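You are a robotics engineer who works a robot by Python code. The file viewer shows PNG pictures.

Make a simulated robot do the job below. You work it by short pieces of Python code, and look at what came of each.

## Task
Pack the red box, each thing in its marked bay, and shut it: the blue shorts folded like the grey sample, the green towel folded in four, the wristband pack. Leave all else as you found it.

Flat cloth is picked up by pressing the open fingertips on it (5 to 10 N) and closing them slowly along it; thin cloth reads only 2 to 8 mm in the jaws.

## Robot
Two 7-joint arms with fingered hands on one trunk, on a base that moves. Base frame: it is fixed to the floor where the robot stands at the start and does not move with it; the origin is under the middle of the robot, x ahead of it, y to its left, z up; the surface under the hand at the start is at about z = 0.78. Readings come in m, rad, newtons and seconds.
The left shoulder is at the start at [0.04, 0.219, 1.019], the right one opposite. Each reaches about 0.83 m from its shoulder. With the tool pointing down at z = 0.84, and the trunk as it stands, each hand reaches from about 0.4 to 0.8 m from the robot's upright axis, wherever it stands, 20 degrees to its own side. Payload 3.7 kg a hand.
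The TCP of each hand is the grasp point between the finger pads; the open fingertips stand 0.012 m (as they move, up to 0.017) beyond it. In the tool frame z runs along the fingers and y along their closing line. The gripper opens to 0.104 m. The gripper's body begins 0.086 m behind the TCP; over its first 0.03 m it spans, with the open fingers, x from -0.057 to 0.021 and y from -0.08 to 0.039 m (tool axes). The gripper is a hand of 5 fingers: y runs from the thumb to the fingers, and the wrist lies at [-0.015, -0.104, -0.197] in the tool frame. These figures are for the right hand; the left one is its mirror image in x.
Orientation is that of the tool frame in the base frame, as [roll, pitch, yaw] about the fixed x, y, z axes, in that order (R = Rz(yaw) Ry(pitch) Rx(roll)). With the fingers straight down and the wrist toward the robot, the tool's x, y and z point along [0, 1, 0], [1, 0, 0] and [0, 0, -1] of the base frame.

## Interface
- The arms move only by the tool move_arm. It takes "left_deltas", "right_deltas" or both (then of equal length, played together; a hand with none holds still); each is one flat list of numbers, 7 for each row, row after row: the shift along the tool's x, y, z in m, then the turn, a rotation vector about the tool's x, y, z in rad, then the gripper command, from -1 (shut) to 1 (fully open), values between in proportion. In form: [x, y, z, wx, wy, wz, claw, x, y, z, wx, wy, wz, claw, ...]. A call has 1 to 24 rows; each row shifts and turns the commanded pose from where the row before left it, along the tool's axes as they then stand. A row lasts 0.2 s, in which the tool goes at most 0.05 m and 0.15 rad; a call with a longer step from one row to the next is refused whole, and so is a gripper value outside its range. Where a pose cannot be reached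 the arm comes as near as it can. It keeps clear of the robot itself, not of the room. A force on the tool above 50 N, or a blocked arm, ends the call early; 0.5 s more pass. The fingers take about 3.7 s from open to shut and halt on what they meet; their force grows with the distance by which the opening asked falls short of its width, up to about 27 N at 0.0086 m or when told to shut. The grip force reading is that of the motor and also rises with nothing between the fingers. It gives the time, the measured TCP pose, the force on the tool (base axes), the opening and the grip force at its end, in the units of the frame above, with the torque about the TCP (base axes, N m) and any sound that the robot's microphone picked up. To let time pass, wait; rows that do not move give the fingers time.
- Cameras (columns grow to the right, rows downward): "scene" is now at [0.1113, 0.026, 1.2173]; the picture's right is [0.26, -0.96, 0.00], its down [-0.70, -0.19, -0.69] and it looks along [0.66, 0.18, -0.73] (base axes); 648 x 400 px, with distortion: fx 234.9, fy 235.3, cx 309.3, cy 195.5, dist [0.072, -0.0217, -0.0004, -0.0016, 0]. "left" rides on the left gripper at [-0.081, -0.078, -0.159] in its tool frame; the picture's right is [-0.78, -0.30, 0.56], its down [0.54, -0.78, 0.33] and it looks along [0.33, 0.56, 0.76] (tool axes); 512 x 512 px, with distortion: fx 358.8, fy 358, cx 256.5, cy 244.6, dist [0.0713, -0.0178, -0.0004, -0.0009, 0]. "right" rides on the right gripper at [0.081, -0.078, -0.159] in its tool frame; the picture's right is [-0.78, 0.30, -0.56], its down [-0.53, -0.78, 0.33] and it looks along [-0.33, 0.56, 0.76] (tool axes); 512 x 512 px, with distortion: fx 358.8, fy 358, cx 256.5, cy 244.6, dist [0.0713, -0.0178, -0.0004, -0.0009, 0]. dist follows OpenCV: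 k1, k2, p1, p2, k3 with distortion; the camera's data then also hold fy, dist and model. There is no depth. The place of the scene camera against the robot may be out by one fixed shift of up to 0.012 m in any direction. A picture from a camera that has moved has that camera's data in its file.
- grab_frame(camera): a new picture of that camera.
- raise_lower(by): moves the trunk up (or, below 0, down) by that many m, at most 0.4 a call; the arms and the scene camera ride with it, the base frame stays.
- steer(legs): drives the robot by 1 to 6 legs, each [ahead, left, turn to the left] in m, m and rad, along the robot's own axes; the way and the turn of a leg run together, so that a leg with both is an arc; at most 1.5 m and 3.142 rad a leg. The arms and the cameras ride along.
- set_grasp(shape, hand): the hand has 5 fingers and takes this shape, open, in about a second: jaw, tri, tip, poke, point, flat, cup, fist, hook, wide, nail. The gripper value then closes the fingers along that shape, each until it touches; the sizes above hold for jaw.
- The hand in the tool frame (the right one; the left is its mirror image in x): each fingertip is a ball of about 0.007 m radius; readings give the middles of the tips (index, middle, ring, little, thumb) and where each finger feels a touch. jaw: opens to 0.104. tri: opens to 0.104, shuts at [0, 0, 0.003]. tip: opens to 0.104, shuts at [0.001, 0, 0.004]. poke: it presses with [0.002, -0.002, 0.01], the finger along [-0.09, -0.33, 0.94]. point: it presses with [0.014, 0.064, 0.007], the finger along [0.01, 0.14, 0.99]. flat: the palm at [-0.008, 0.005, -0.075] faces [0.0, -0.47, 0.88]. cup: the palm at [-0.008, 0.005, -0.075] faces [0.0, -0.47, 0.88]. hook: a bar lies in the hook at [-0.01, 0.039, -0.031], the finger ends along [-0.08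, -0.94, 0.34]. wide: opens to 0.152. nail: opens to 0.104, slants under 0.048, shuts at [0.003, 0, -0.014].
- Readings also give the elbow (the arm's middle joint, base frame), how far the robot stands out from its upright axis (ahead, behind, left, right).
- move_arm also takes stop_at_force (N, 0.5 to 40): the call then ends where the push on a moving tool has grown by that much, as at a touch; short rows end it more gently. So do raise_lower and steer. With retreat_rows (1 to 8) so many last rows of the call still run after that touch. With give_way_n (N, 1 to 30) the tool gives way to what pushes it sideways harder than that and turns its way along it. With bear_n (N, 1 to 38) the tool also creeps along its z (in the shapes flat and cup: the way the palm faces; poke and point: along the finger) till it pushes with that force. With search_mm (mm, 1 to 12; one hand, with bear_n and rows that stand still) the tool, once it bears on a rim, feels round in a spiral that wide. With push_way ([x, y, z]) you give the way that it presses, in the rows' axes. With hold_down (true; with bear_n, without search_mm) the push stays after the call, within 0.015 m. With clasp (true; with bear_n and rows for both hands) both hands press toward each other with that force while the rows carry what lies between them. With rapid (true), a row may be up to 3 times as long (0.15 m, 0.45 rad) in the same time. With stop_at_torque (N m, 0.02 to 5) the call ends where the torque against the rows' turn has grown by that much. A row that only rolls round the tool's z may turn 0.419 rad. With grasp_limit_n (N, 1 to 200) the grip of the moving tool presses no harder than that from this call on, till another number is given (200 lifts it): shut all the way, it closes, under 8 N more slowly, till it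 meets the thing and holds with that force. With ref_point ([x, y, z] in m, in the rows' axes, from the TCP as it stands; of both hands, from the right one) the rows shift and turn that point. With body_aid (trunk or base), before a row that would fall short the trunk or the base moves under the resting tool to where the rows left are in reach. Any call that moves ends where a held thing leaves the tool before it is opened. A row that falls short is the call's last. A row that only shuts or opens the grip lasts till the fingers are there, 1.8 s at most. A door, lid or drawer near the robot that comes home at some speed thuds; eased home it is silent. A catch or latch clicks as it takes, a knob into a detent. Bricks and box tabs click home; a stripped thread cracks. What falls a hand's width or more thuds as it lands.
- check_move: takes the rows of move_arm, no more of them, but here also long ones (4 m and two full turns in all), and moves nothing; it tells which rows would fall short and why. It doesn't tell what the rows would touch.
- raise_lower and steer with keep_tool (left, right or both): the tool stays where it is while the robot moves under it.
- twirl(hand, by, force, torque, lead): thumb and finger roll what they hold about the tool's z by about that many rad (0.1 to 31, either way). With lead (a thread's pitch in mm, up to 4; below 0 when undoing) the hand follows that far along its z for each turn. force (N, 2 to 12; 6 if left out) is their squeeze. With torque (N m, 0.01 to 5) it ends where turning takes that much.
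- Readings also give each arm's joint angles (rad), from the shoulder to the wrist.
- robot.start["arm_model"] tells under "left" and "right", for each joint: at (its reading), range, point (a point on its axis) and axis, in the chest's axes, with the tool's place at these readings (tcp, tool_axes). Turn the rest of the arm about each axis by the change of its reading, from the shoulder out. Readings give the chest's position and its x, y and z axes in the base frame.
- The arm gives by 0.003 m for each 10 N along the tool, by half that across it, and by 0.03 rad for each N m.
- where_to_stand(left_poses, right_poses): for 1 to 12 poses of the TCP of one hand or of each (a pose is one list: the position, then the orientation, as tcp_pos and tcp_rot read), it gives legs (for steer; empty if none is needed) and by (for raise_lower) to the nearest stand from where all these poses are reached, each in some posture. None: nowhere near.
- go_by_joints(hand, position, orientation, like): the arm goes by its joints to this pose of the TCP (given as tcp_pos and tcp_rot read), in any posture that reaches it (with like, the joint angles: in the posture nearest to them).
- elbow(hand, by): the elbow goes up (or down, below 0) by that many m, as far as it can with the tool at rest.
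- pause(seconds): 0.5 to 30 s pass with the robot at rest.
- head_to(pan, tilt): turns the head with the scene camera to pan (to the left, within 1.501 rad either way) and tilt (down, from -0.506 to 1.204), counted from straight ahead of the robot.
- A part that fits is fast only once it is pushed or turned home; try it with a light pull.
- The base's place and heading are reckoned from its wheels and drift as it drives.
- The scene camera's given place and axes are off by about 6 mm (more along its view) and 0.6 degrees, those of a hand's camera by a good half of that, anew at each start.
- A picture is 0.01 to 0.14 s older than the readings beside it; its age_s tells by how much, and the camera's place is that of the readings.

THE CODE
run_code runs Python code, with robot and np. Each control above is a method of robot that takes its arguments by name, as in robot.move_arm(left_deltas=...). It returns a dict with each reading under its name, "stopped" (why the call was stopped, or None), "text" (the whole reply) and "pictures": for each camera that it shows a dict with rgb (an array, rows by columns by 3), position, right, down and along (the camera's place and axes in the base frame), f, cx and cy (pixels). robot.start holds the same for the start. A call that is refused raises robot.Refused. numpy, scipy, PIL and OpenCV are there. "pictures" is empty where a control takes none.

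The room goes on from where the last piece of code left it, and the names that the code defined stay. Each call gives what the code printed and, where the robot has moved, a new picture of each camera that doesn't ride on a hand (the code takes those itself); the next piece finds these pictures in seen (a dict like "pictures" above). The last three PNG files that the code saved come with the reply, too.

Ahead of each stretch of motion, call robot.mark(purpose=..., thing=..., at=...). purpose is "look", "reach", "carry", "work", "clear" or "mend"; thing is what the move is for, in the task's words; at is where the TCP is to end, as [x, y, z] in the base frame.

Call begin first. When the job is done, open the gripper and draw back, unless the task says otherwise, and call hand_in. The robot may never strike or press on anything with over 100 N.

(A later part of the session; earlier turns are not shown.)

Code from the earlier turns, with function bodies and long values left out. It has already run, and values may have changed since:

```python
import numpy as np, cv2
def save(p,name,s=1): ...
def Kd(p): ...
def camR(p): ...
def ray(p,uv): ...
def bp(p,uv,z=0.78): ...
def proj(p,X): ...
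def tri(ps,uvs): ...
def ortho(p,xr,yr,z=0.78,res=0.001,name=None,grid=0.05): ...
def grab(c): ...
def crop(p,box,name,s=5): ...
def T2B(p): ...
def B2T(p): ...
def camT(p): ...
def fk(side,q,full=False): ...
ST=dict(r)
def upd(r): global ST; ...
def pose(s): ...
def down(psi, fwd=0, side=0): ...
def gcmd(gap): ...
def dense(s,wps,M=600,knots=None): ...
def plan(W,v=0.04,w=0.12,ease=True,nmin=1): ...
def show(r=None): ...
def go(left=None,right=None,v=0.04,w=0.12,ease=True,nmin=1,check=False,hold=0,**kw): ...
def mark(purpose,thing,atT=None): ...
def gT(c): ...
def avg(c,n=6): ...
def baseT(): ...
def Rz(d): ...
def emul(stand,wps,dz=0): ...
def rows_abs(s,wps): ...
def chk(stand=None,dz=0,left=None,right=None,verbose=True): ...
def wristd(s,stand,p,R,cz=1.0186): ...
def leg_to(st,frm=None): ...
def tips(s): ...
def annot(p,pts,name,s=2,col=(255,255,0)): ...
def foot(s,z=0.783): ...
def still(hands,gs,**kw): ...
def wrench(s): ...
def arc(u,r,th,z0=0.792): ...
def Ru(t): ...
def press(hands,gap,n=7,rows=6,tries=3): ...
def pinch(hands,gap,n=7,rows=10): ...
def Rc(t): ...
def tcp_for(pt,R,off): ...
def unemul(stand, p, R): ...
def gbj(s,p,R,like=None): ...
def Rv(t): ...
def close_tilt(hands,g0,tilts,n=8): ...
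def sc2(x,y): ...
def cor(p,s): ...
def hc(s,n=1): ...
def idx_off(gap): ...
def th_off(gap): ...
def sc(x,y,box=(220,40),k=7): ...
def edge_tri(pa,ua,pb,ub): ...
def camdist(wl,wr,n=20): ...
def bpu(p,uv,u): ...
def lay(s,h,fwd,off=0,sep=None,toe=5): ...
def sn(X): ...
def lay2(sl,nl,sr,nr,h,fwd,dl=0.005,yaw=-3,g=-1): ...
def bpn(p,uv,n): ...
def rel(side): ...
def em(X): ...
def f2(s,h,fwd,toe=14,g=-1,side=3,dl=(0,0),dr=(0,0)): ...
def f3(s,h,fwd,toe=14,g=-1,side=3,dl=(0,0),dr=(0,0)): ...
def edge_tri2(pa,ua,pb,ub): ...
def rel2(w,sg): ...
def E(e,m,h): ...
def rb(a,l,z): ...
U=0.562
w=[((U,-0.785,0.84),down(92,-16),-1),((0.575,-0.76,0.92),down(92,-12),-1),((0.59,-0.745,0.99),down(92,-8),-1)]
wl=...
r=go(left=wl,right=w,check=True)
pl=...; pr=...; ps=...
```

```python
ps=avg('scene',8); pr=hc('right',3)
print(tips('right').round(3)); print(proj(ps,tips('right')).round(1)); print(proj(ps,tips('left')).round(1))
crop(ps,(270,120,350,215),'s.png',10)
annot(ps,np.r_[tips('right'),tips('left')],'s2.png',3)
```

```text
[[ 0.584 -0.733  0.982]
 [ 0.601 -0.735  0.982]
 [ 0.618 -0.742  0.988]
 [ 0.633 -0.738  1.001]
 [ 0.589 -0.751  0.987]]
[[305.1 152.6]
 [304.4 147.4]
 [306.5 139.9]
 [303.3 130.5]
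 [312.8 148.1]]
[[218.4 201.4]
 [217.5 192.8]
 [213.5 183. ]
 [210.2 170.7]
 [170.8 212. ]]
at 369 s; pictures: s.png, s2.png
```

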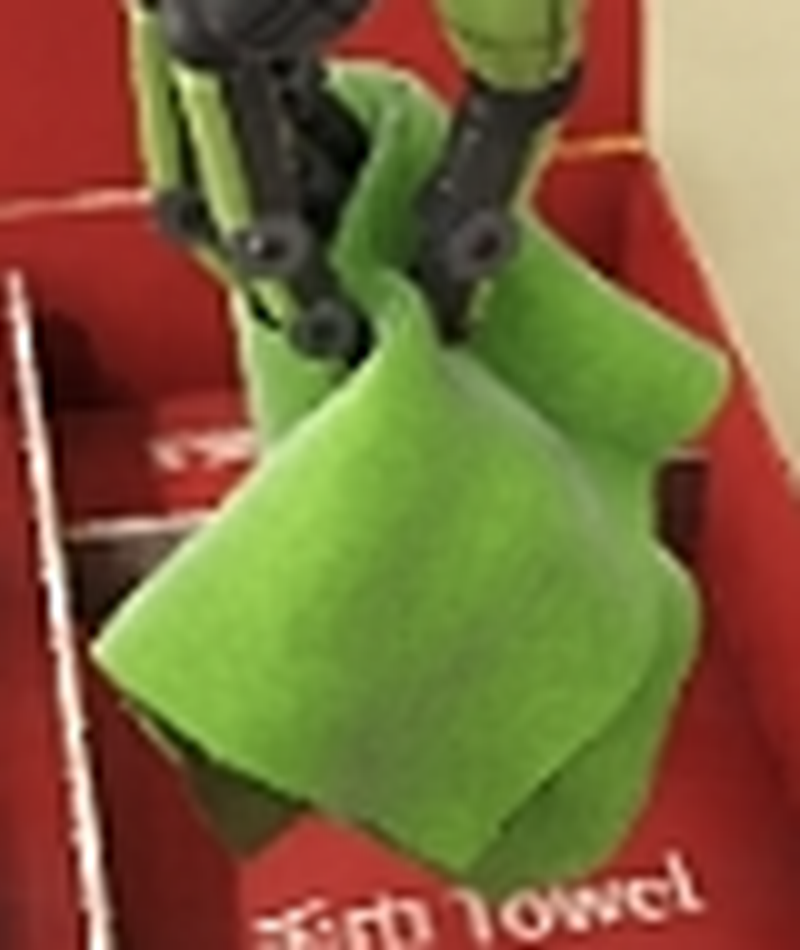

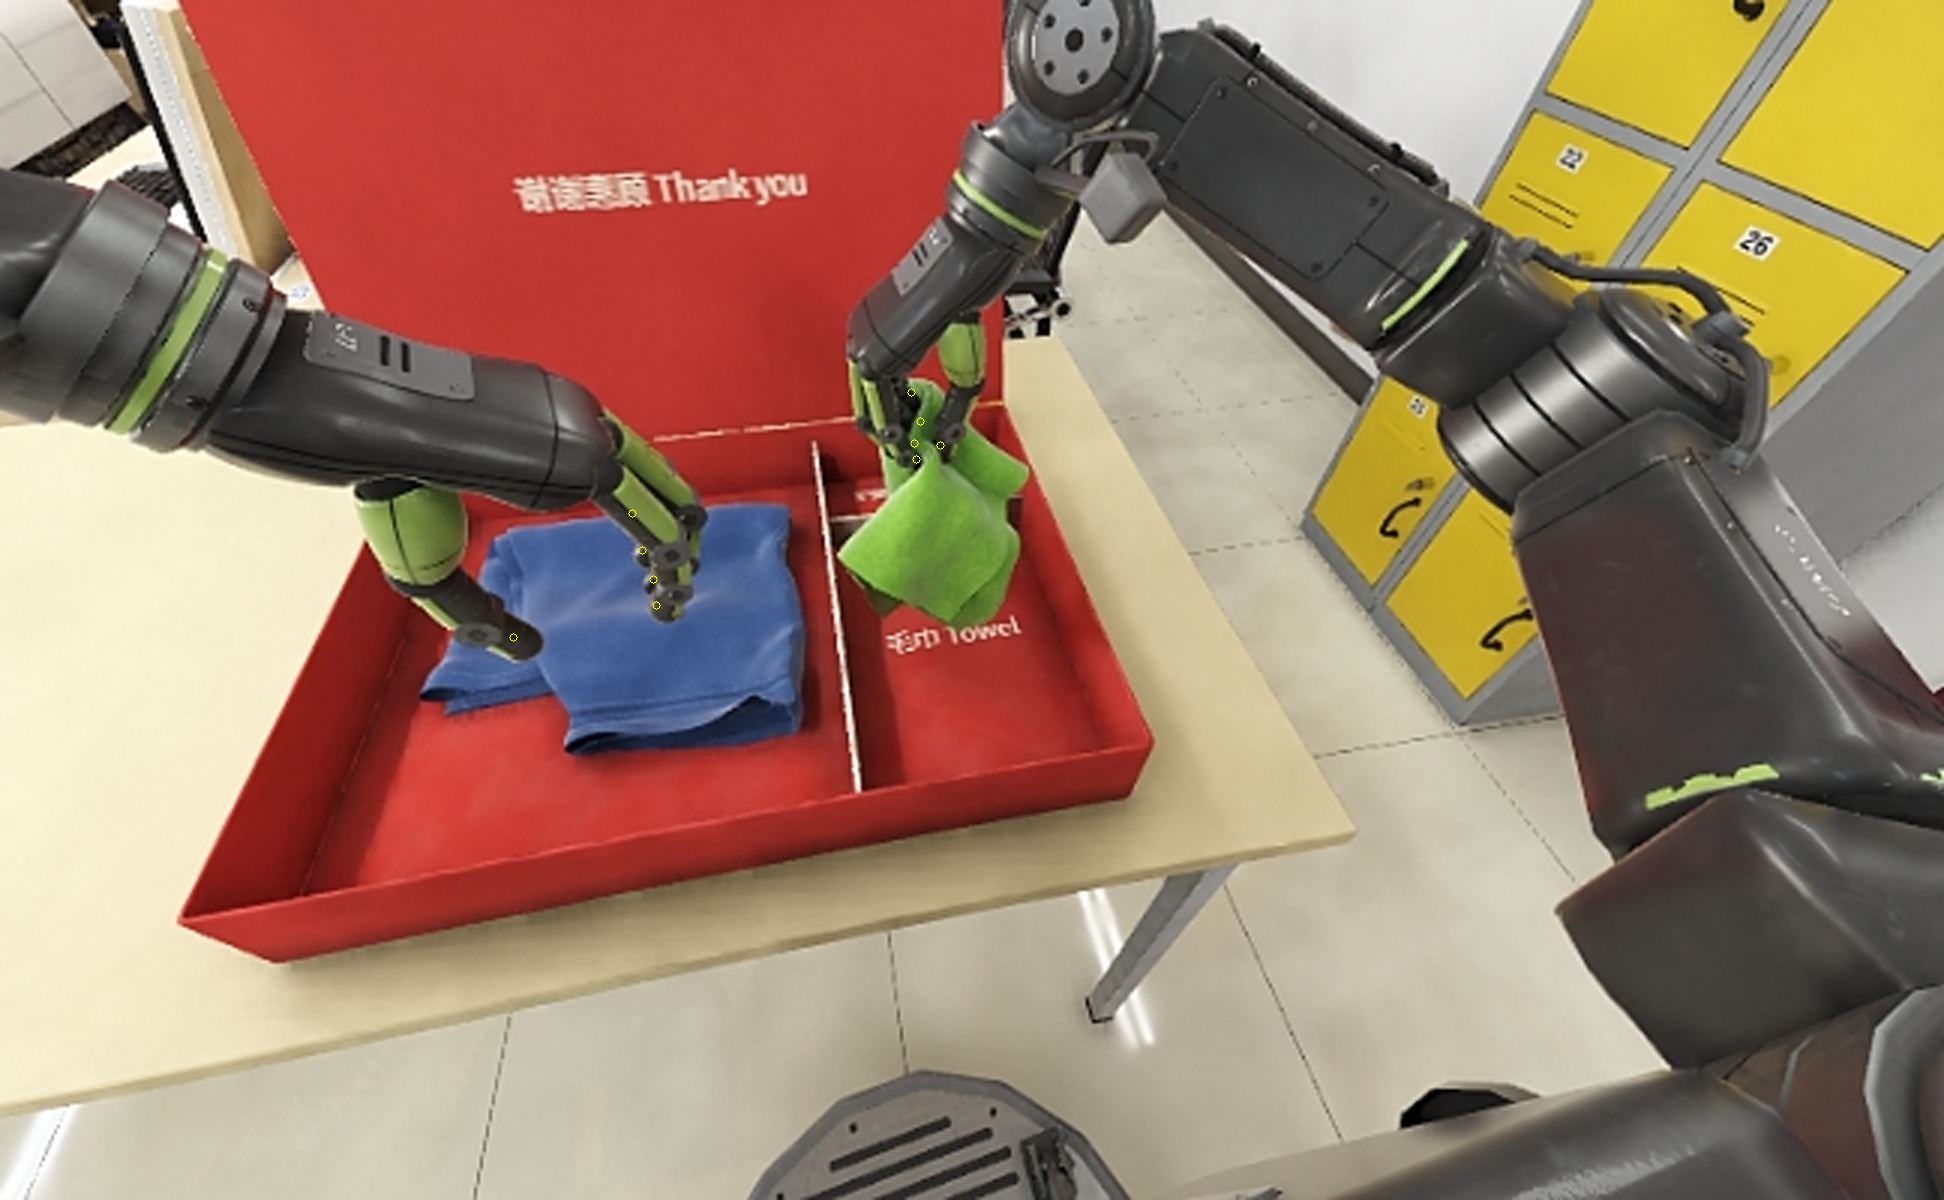

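```python
so2=np.array([1.3,3.0])
def s10(x,y): return np.array([270+x/10-0.5,120+y/10-0.5])-so2
def best(pa,u,pb,poly):
    ub=np.array(poly,float); t=np.linspace(0,len(ub)-1,300); U_=np.c_[np.interp(t,range(len(ub)),ub[:,0]),np.interp(t,range(len(ub)),ub[:,1])]
    res=[tri([pa,pb],[u,x]) for x in U_]; i=int(np.argmin([r[1][0] for r in res])); return U_[i].round(0),res[i][0].round(3),round(res[i][1][0],4)
print('end',best(ps,s10(95,650),pr,[(222,215),(213,192),(200,187),(170,189),(145,200),(133,225)]))
print('top corner',tri([ps,pr],[s10(460,878),(108,280)]))
print('edge mid',best(ps,s10(280,790),pr,[(170,189),(145,200),(133,225),(130,255),(108,280)]))
print('ridge',best(ps,s10(250,480),pr,[(235,280),(230,250),(222,215),(213,192)]))
print('L view top corner',proj(pl,[tri([ps,pr],[s10(460,878),(108,280)])[0]]))
```

```text
end (array([213., 192.]), array([ 0.548, -0.67 ,  0.945]), 0.0)
top corner (array([ 0.52753857, -0.74341503,  0.88024468]), [0.0001343478048436154, 0.00013434780484375034])
edge mid (array([142., 207.]), array([ 0.516, -0.703,  0.931]), 0.0)
ridge (array([228., 239.]), array([ 0.566, -0.706,  0.97 ]), 0.0)
L view top corner [[249.24532333 204.87884807]]
at 369 s; pictures: none, as the robot has not moved
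```

```python
RLg=down(-119,0,26); Pg=np.array([0.538,-0.716,0.933])
g6=gcmd(0.06)
wl=[((0.46,-0.63,1.03),down(-98,0,12),g6),(Pg-RLg[:,2]*0.075,RLg,g6)]
w=[((0.59,-0.745,0.99),down(106,-8),-1),((0.59,-0.745,0.99),down(120,-8),-1)]
r=go(left=wl,right=w,check=True)
chk(left=[(x[0],x[1]) for x in wl]+[(Pg,RLg)])
if 'every row is in reach' in r['text']:
    mark('mend','green towel',wl[-1][0])
    go(left=wl,right=w,v=0.025,w=0.1)
    show()
    ps=avg('scene',6); crop(ps,(220,70,400,250),'s.png',5.5); pr=hc('right',2); save(pr,'r.png',2); pl=hc('left',2); save(pl,'l.png',2)
```

```text
10 rows; every row is in reach
left fingertips at the last pose, as now bent (base frame): [[0.64, -0.598, 0.994], [0.654, -0.603, 1.001], [0.667, -0.607, 1.012], [0.675, -0.611, 1.029], [0.662, -0.543, 0.997]]
right fingertips at the last pose, as now bent (base frame): [[0.728, -0.591, 0.983], [0.742, -0.581, 0.984], [0.76, -0.576, 0.99], [0.768, -0.563, 1.002], [0.742, -0.602, 0.989]]
None every row is in reach
left T [ 0.5098 -0.7001  1.0005] psi -119.0 z [ 0.38 -0.21 -0.9 ] F [-0.5  0.  -0.4] gap 0.0586 gf 0.0 q [ 1.56  0.37 -1.25  1.77  1.81 -1.13 -0.94] el [ 0.4  -0.31  1.1 ]
right T [ 0.591  -0.7452  0.9902] psi 119.6 z [ 0.07 -0.12 -0.99] F [-0.1  0.6 -0.7] gap 0.0004 gf 27.0 q [ 1.51  0.54 -1.09  1.35  1.9  -1.78 -1.07] el [ 0.45 -0.99  1.08]
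base T [ 0.091 -0.662] h 6.0 chest z 1.0931 t 371.9 stopped None
at 372 s; pictures: scene, s.png, r.png, l.png
```

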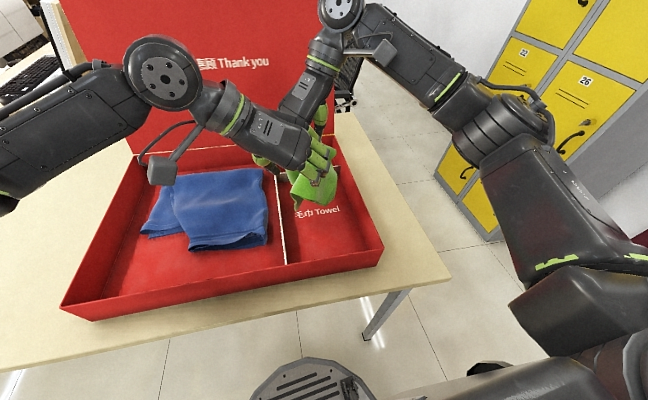

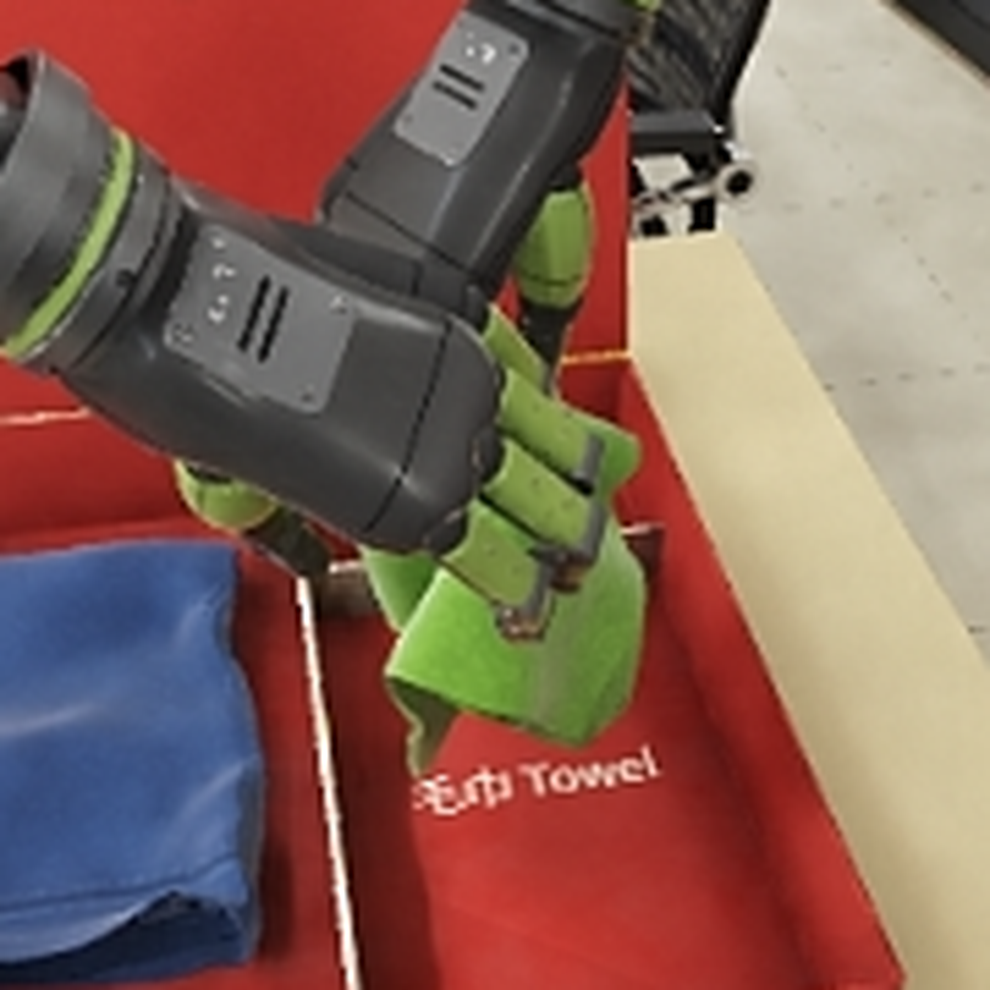

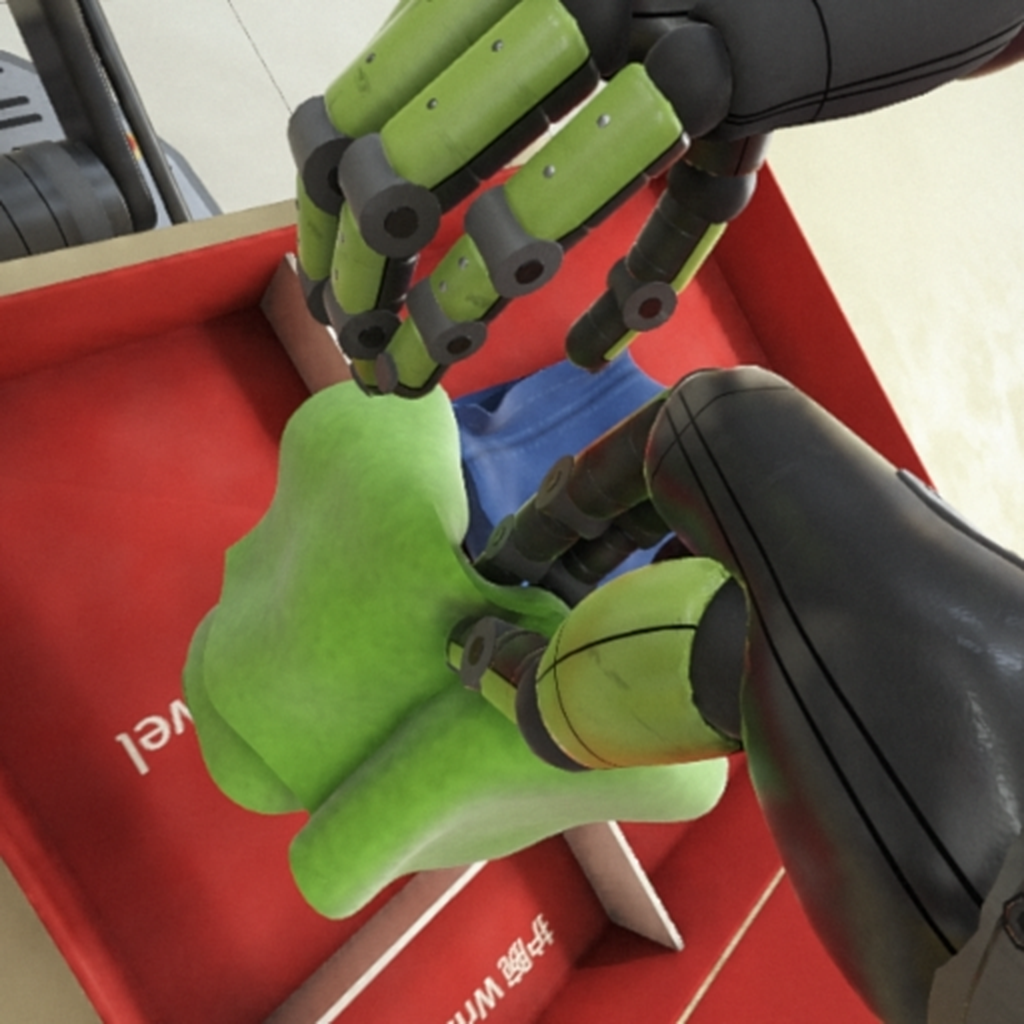

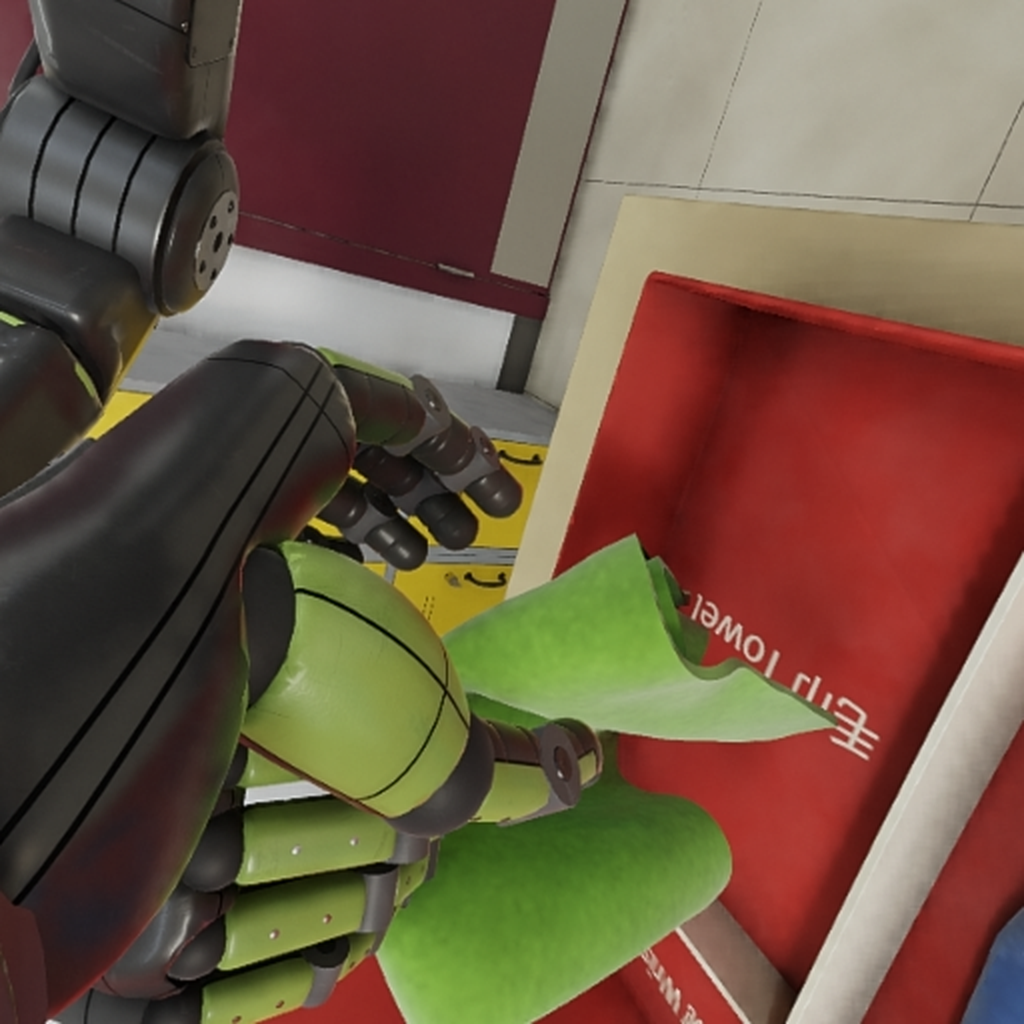

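```python
def s55(x,y): return np.array([220+x/5.5-0.5,70+y/5.5-0.5])-np.array([2.5,2.5])
print('apex',best(ps,s55(386,675),pl,[(325,300),(335,325),(345,339),(360,339),(370,333)]))
print('top corner',tri([ps,pl],[s55(583,745),(318,267)]), tri([pr,pl],[(114,275),(318,267)]))
print('bottom corner',tri([ps,pl],[s55(420,775),(417,361)]))
print('apex RL',best(pl,(345,339),pr,[(228,210),(222,195),(205,188),(175,190),(150,205),(140,230)]))
crop(pl,(200,240,440,400),'l.png',5); crop(avg('scene',8),(280,165,345,220),'s.png',15)
annot(pl,[Pg,Pg+RLg[:,1]*0.037,Pg-RLg[:,1]*0.037],'l2.png',2)
```

```text
apex (array([335., 325.]), array([ 0.517, -0.687,  0.95 ]), 0.001)
top corner (array([ 0.51131417, -0.75913139,  0.90451314]), [0.00013783286650841648, 0.0001378328665083403]) (array([ 0.52600672, -0.77187452,  0.88914563]), [0.008427510024389746, 0.008427510024389823])
bottom corner (array([ 0.56573114, -0.69848336,  0.82779579]), [0.0022762723206830727, 0.002276272320683179])
apex RL (array([225., 203.]), array([ 0.527, -0.687,  0.936]), 0.0)
at 372 s; pictures: l.png, s.png, l2.png
```

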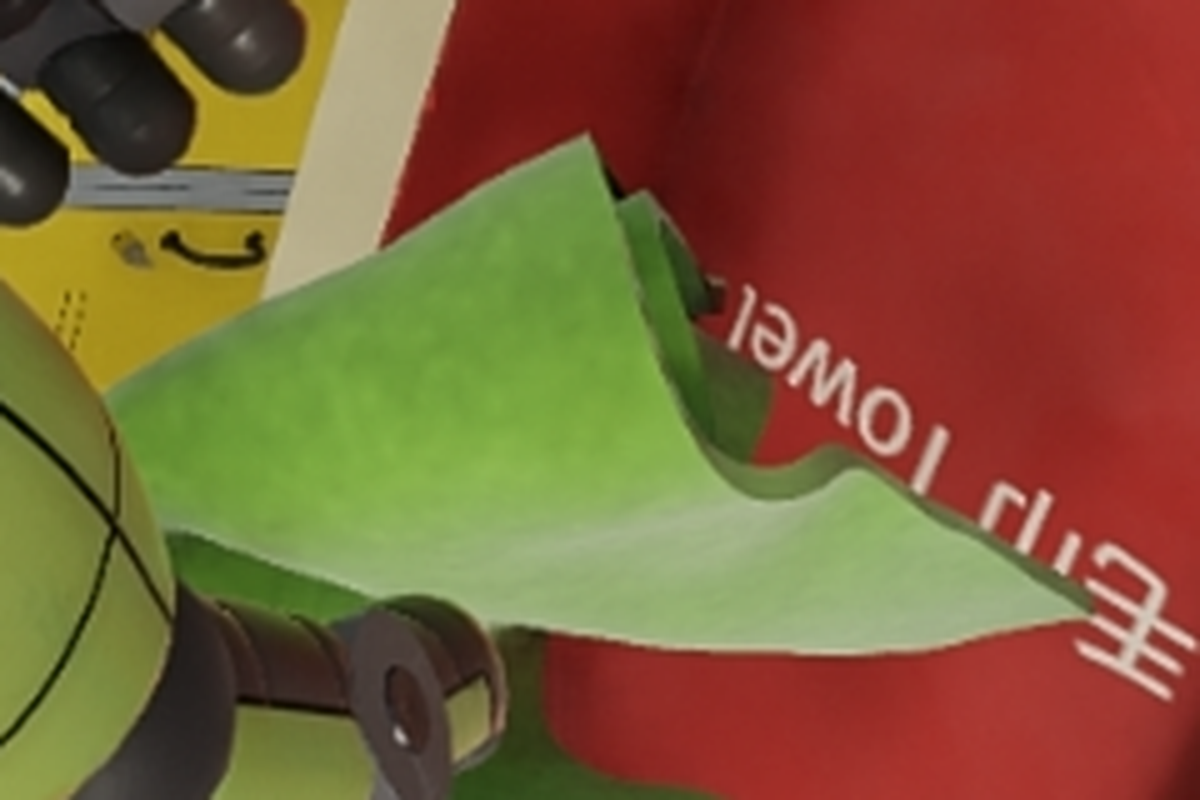

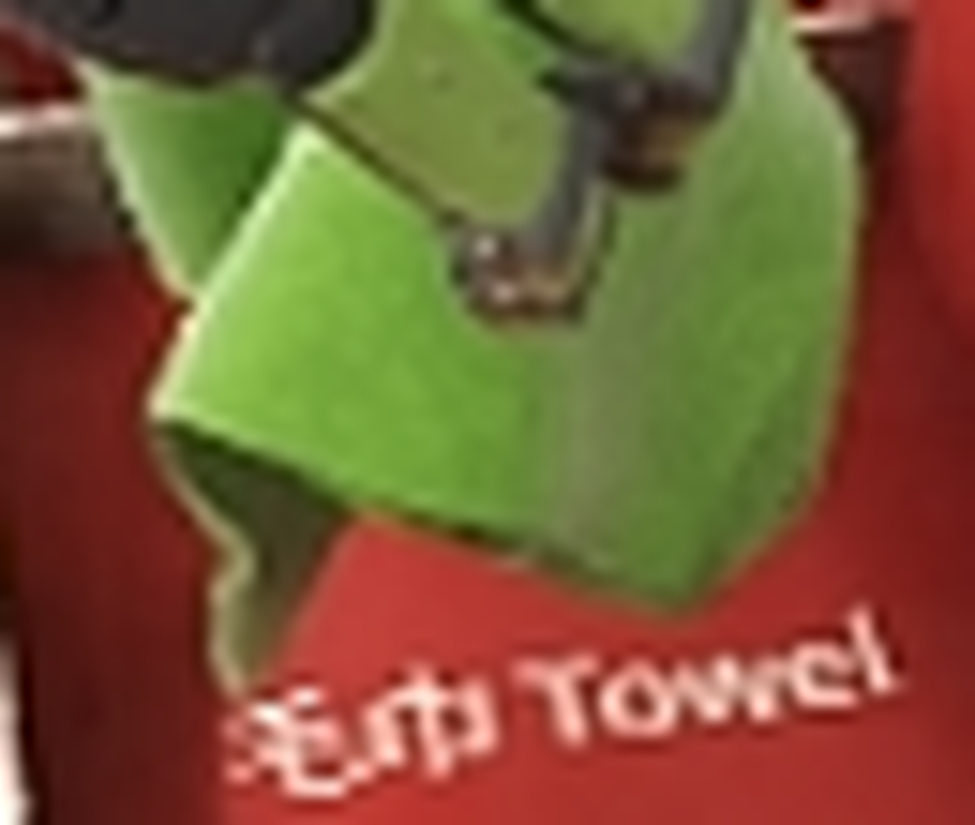

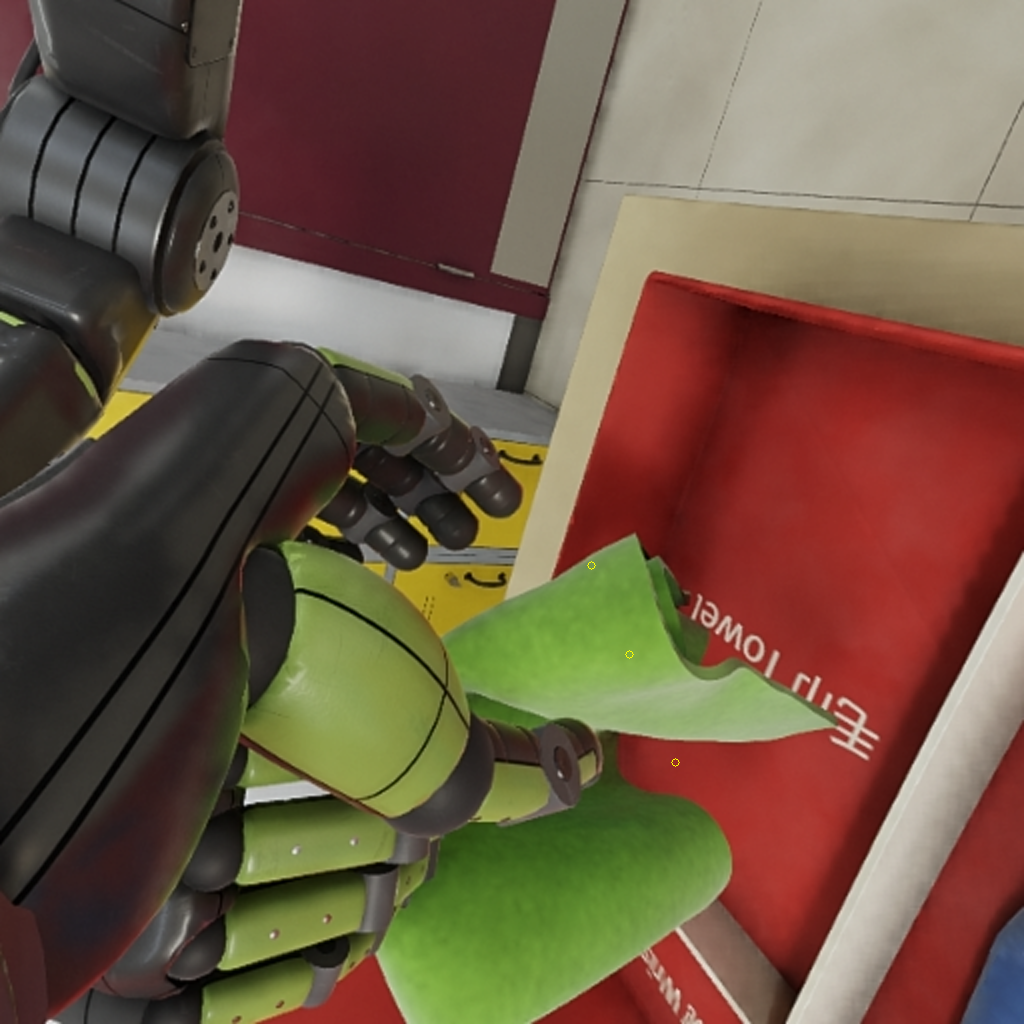

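```python
RLg=down(-130,12,30); Pg=np.array([0.542,-0.717,0.929]); print(RLg.round(2))
wl=[(Pg-RLg[:,2]*0.045,RLg,g6),(Pg,RLg,gcmd(0.052))]
r=go(left=wl,check=True)
if 'every row is in reach' in r['text']:
    mark('mend','green towel',Pg)
    go(left=wl,v=0.015,w=0.07)
    show(); print([l for l in ST['text'].split('\n') if 'touch' in l])
    ps=avg('scene',4); crop(ps,(220,70,400,250),'s.png',5.5); pr=hc('right',2); save(pr,'r.png',2); pl=hc('left',2); save(pl,'l.png',2)
```

```text
[[ 0.66 -0.71  0.24]
 [-0.56 -0.68 -0.47]
 [ 0.5   0.18 -0.85]]
6 rows; every row is in reach
left fingertips at the last pose, as now bent (base frame): [[0.663, -0.61, 0.929], [0.676, -0.617, 0.937], [0.688, -0.623, 0.949], [0.694, -0.624, 0.967], [0.708, -0.551, 0.919]]
left T [ 0.542  -0.7171  0.9284] psi -135.9 z [ 0.24 -0.47 -0.85] F [-1.3 -0.1 -0.5] gap 0.0519 gf 0.1 q [ 1.3   0.3  -1.19  1.47  2.01 -1.19 -1.58] el [ 0.4  -0.33  1.02]
right T [ 0.5911 -0.7451  0.99  ] psi 119.6 z [ 0.07 -0.12 -0.99] F [-0.   0.4 -0.6] gap 0.0004 gf 26.7 q [ 1.51  0.55 -1.09  1.35  1.89 -1.78 -1.07] el [ 0.45 -0.99  1.09]
base T [ 0.091 -0.662] h 6.0 chest z 1.094 t 375.4 stopped None
[]
at 377 s; pictures: scene, s.png, r.png, l.png
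```

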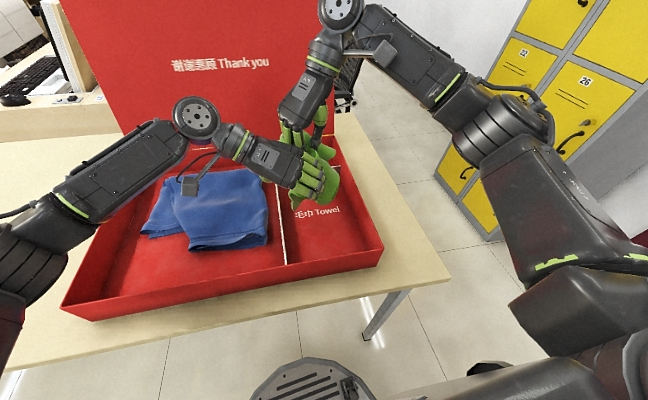

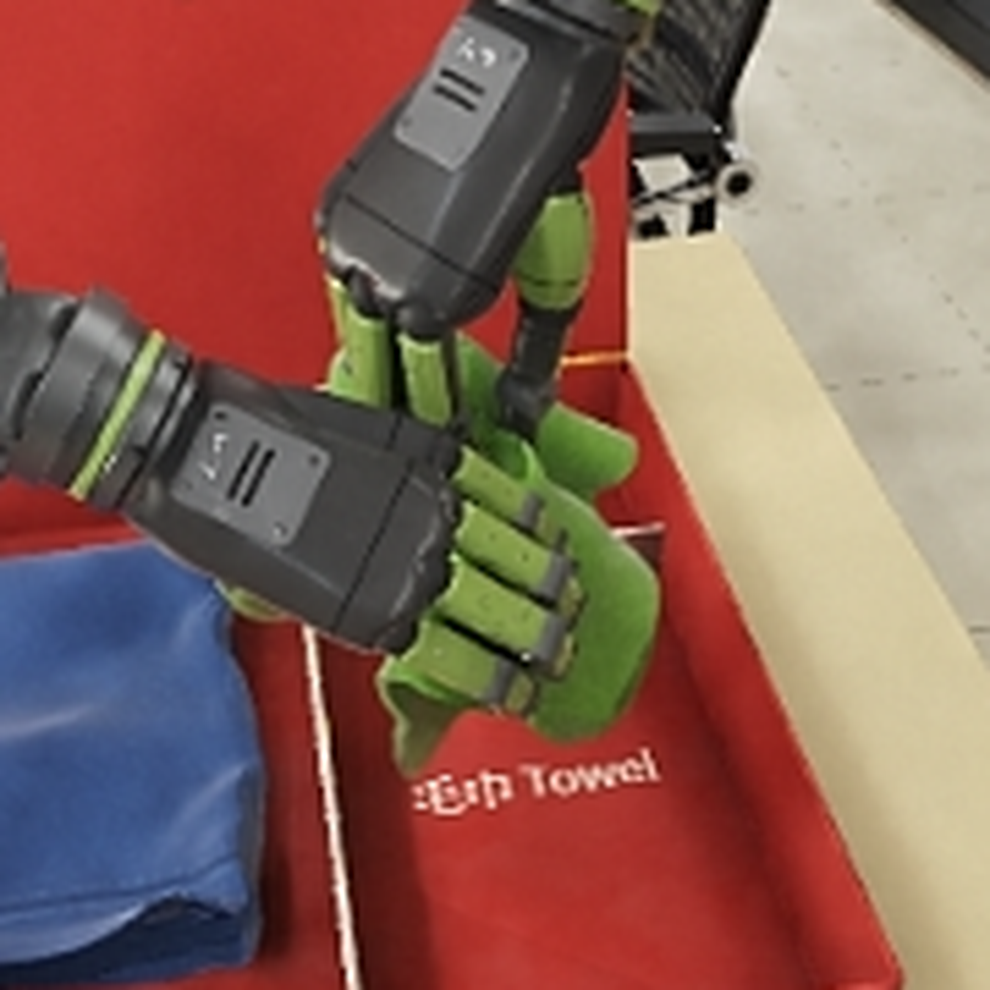

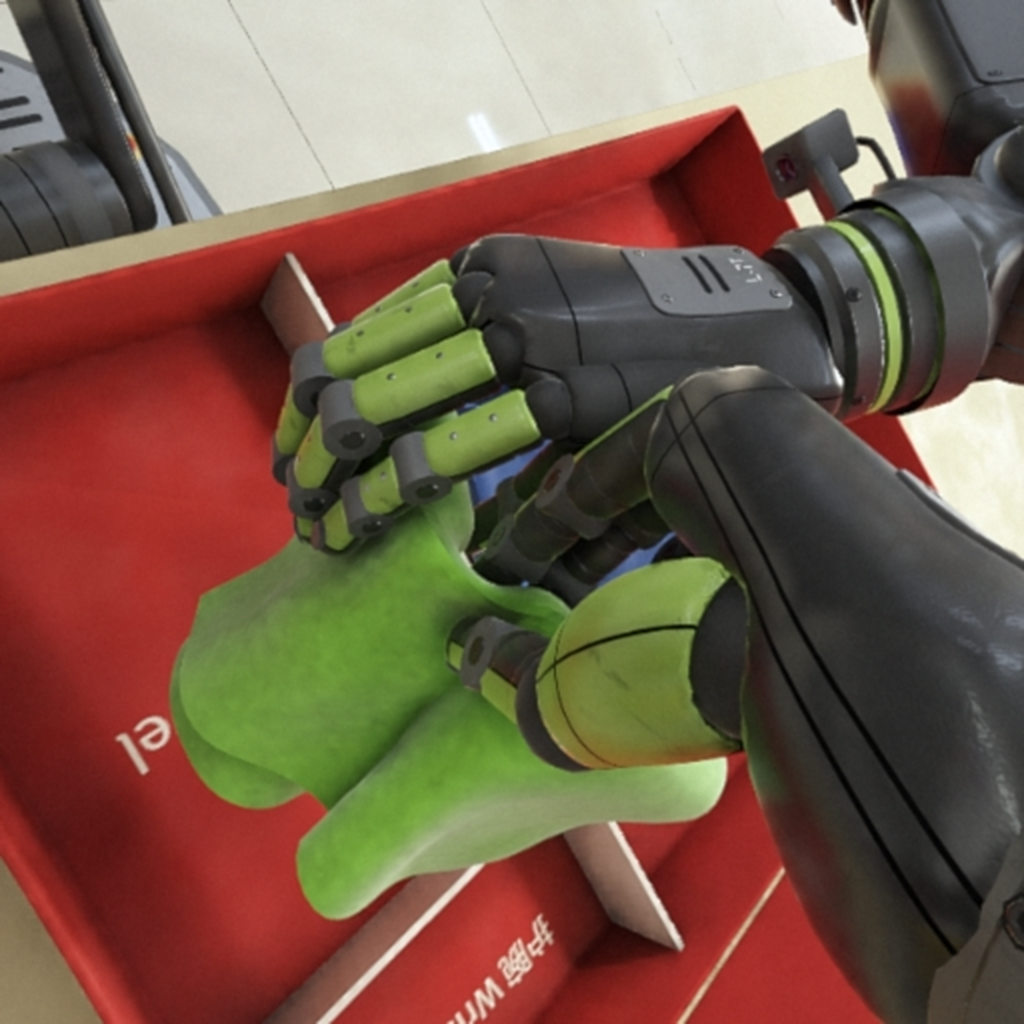

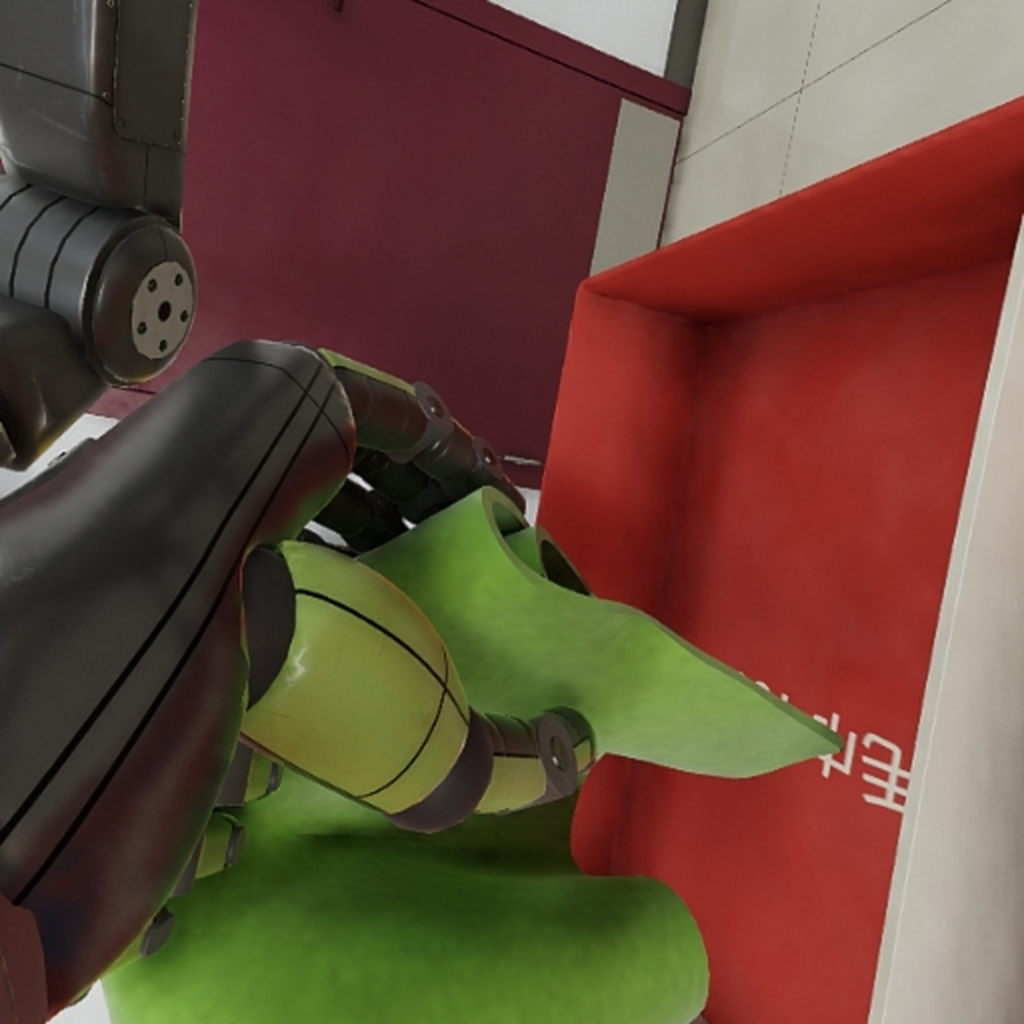

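```python
ps=avg('scene',8); pl=hc('left',3)
p,R=pose('left')
def tl(X): return (R.T@(np.array(X)-p)).round(4)
X,e=tri([ps,pl],[s55(382,672),(243.5,244.5)]); print('outer apex',X.round(3),e,tl(X))
# inner apex assumed in the same tool-x plane +-
for dx in (-0.005,0,0.01):
    v=ray(pl,[(269,264)])[0]; o=np.array(pl['position']); t=(tl(X)[0]+dx-R[:,0]@(o-p))/(R[:,0]@v); print('inner',dx,tl(o+v*t))
print(proj(pl,[p]), ST['left_fingertips'])
crop(ps,(280,165,345,220),'s.png',15); crop(pl,(200,220,340,400),'l.png',5)
```

```text
outer apex [ 0.513 -0.685  0.954] [0.0036198682452759545, 0.003619868245275991] [-0.0244  0.003  -0.044 ]
inner -0.005 [-0.0294 -0.0022 -0.0284]
inner 0 [-0.0244  0.0053 -0.0165]
inner 0.01 [-0.0144  0.0203  0.0074]
[[252.5049784  304.53259397]] [[-0.0057, 0.0331, 0.004], [0.0112, 0.033, 0.0047], [0.0293, 0.0335, -0.0001], [0.0427, 0.0344, -0.0114], [0.0006, -0.0339, 0.0034]]
at 377 s; pictures: s.png, l.png
```

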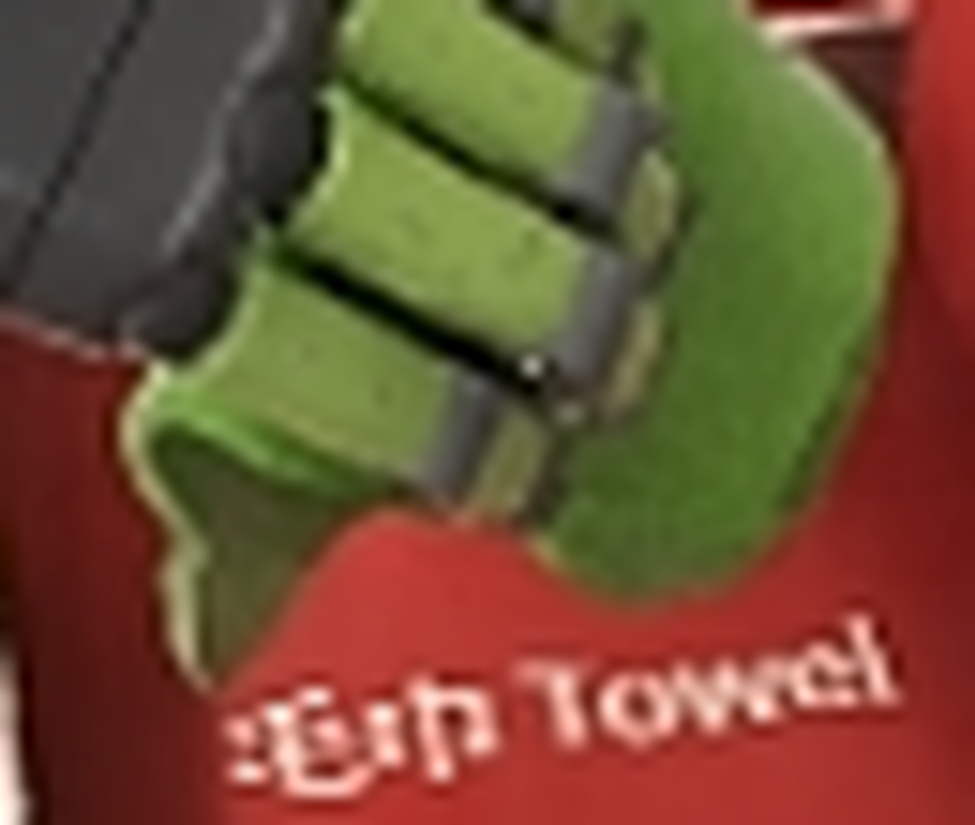

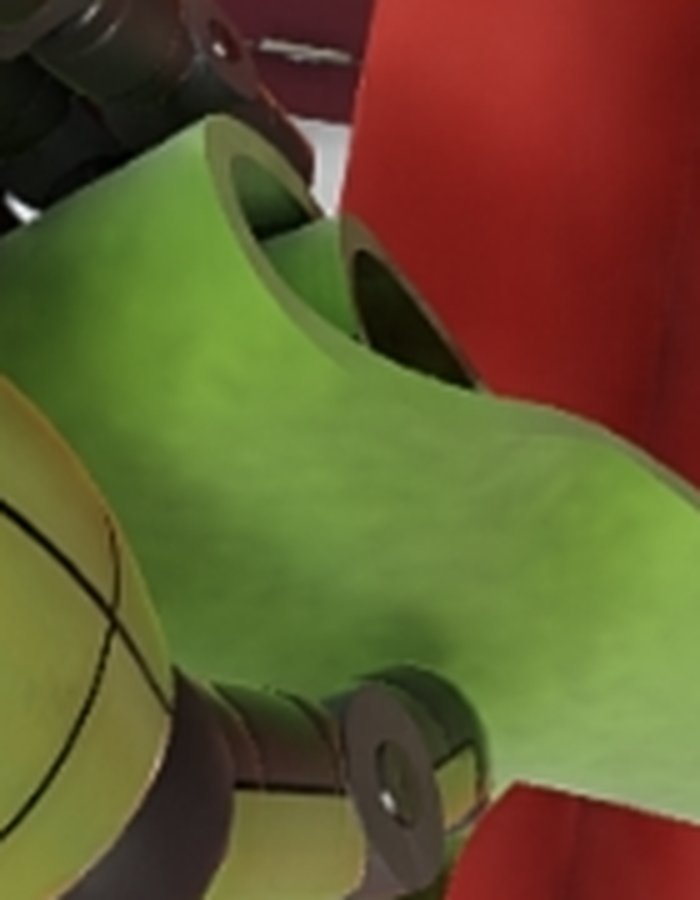

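```python
p,R=pose('left')
wl=[(p+R@[0.0,0.002,0.005],R,gcmd(0.03)),(p+R@[0.0,0.002,0.005],R,-1)]
mark('mend','green towel',wl[-1][0])
go(left=wl,nmin=10,ease=False,hold=3)
show(); print([l for l in ST['text'].split('\n') if 'touch' in l])
ps=avg('scene',4); crop(ps,(220,70,400,250),'s.png',5.5); pr=hc('right',2); save(pr,'r.png',2); pl=hc('left',2); save(pl,'l.png',2)
```

```text
left T [ 0.5411 -0.721   0.9249] psi -136.3 z [ 0.24 -0.47 -0.85] F [-3.1 -2.2  0.1] gap 0.0 gf 27.0 q [ 1.29  0.28 -1.2   1.46  2.   -1.19 -1.58] el [ 0.4  -0.34  1.02]
right T [ 0.5914 -0.7444  0.9901] psi 119.9 z [ 0.07 -0.12 -0.99] F [ 2.2  2.3 -1.3] gap 0.0004 gf 27.2 q [ 1.51  0.54 -1.09  1.35  1.89 -1.78 -1.08] el [ 0.45 -0.99  1.09]
base T [ 0.091 -0.662] h 6.0 chest z 1.094 t 381.8 stopped None
[]
at 383 s; pictures: scene, s.png, r.png, l.png
```

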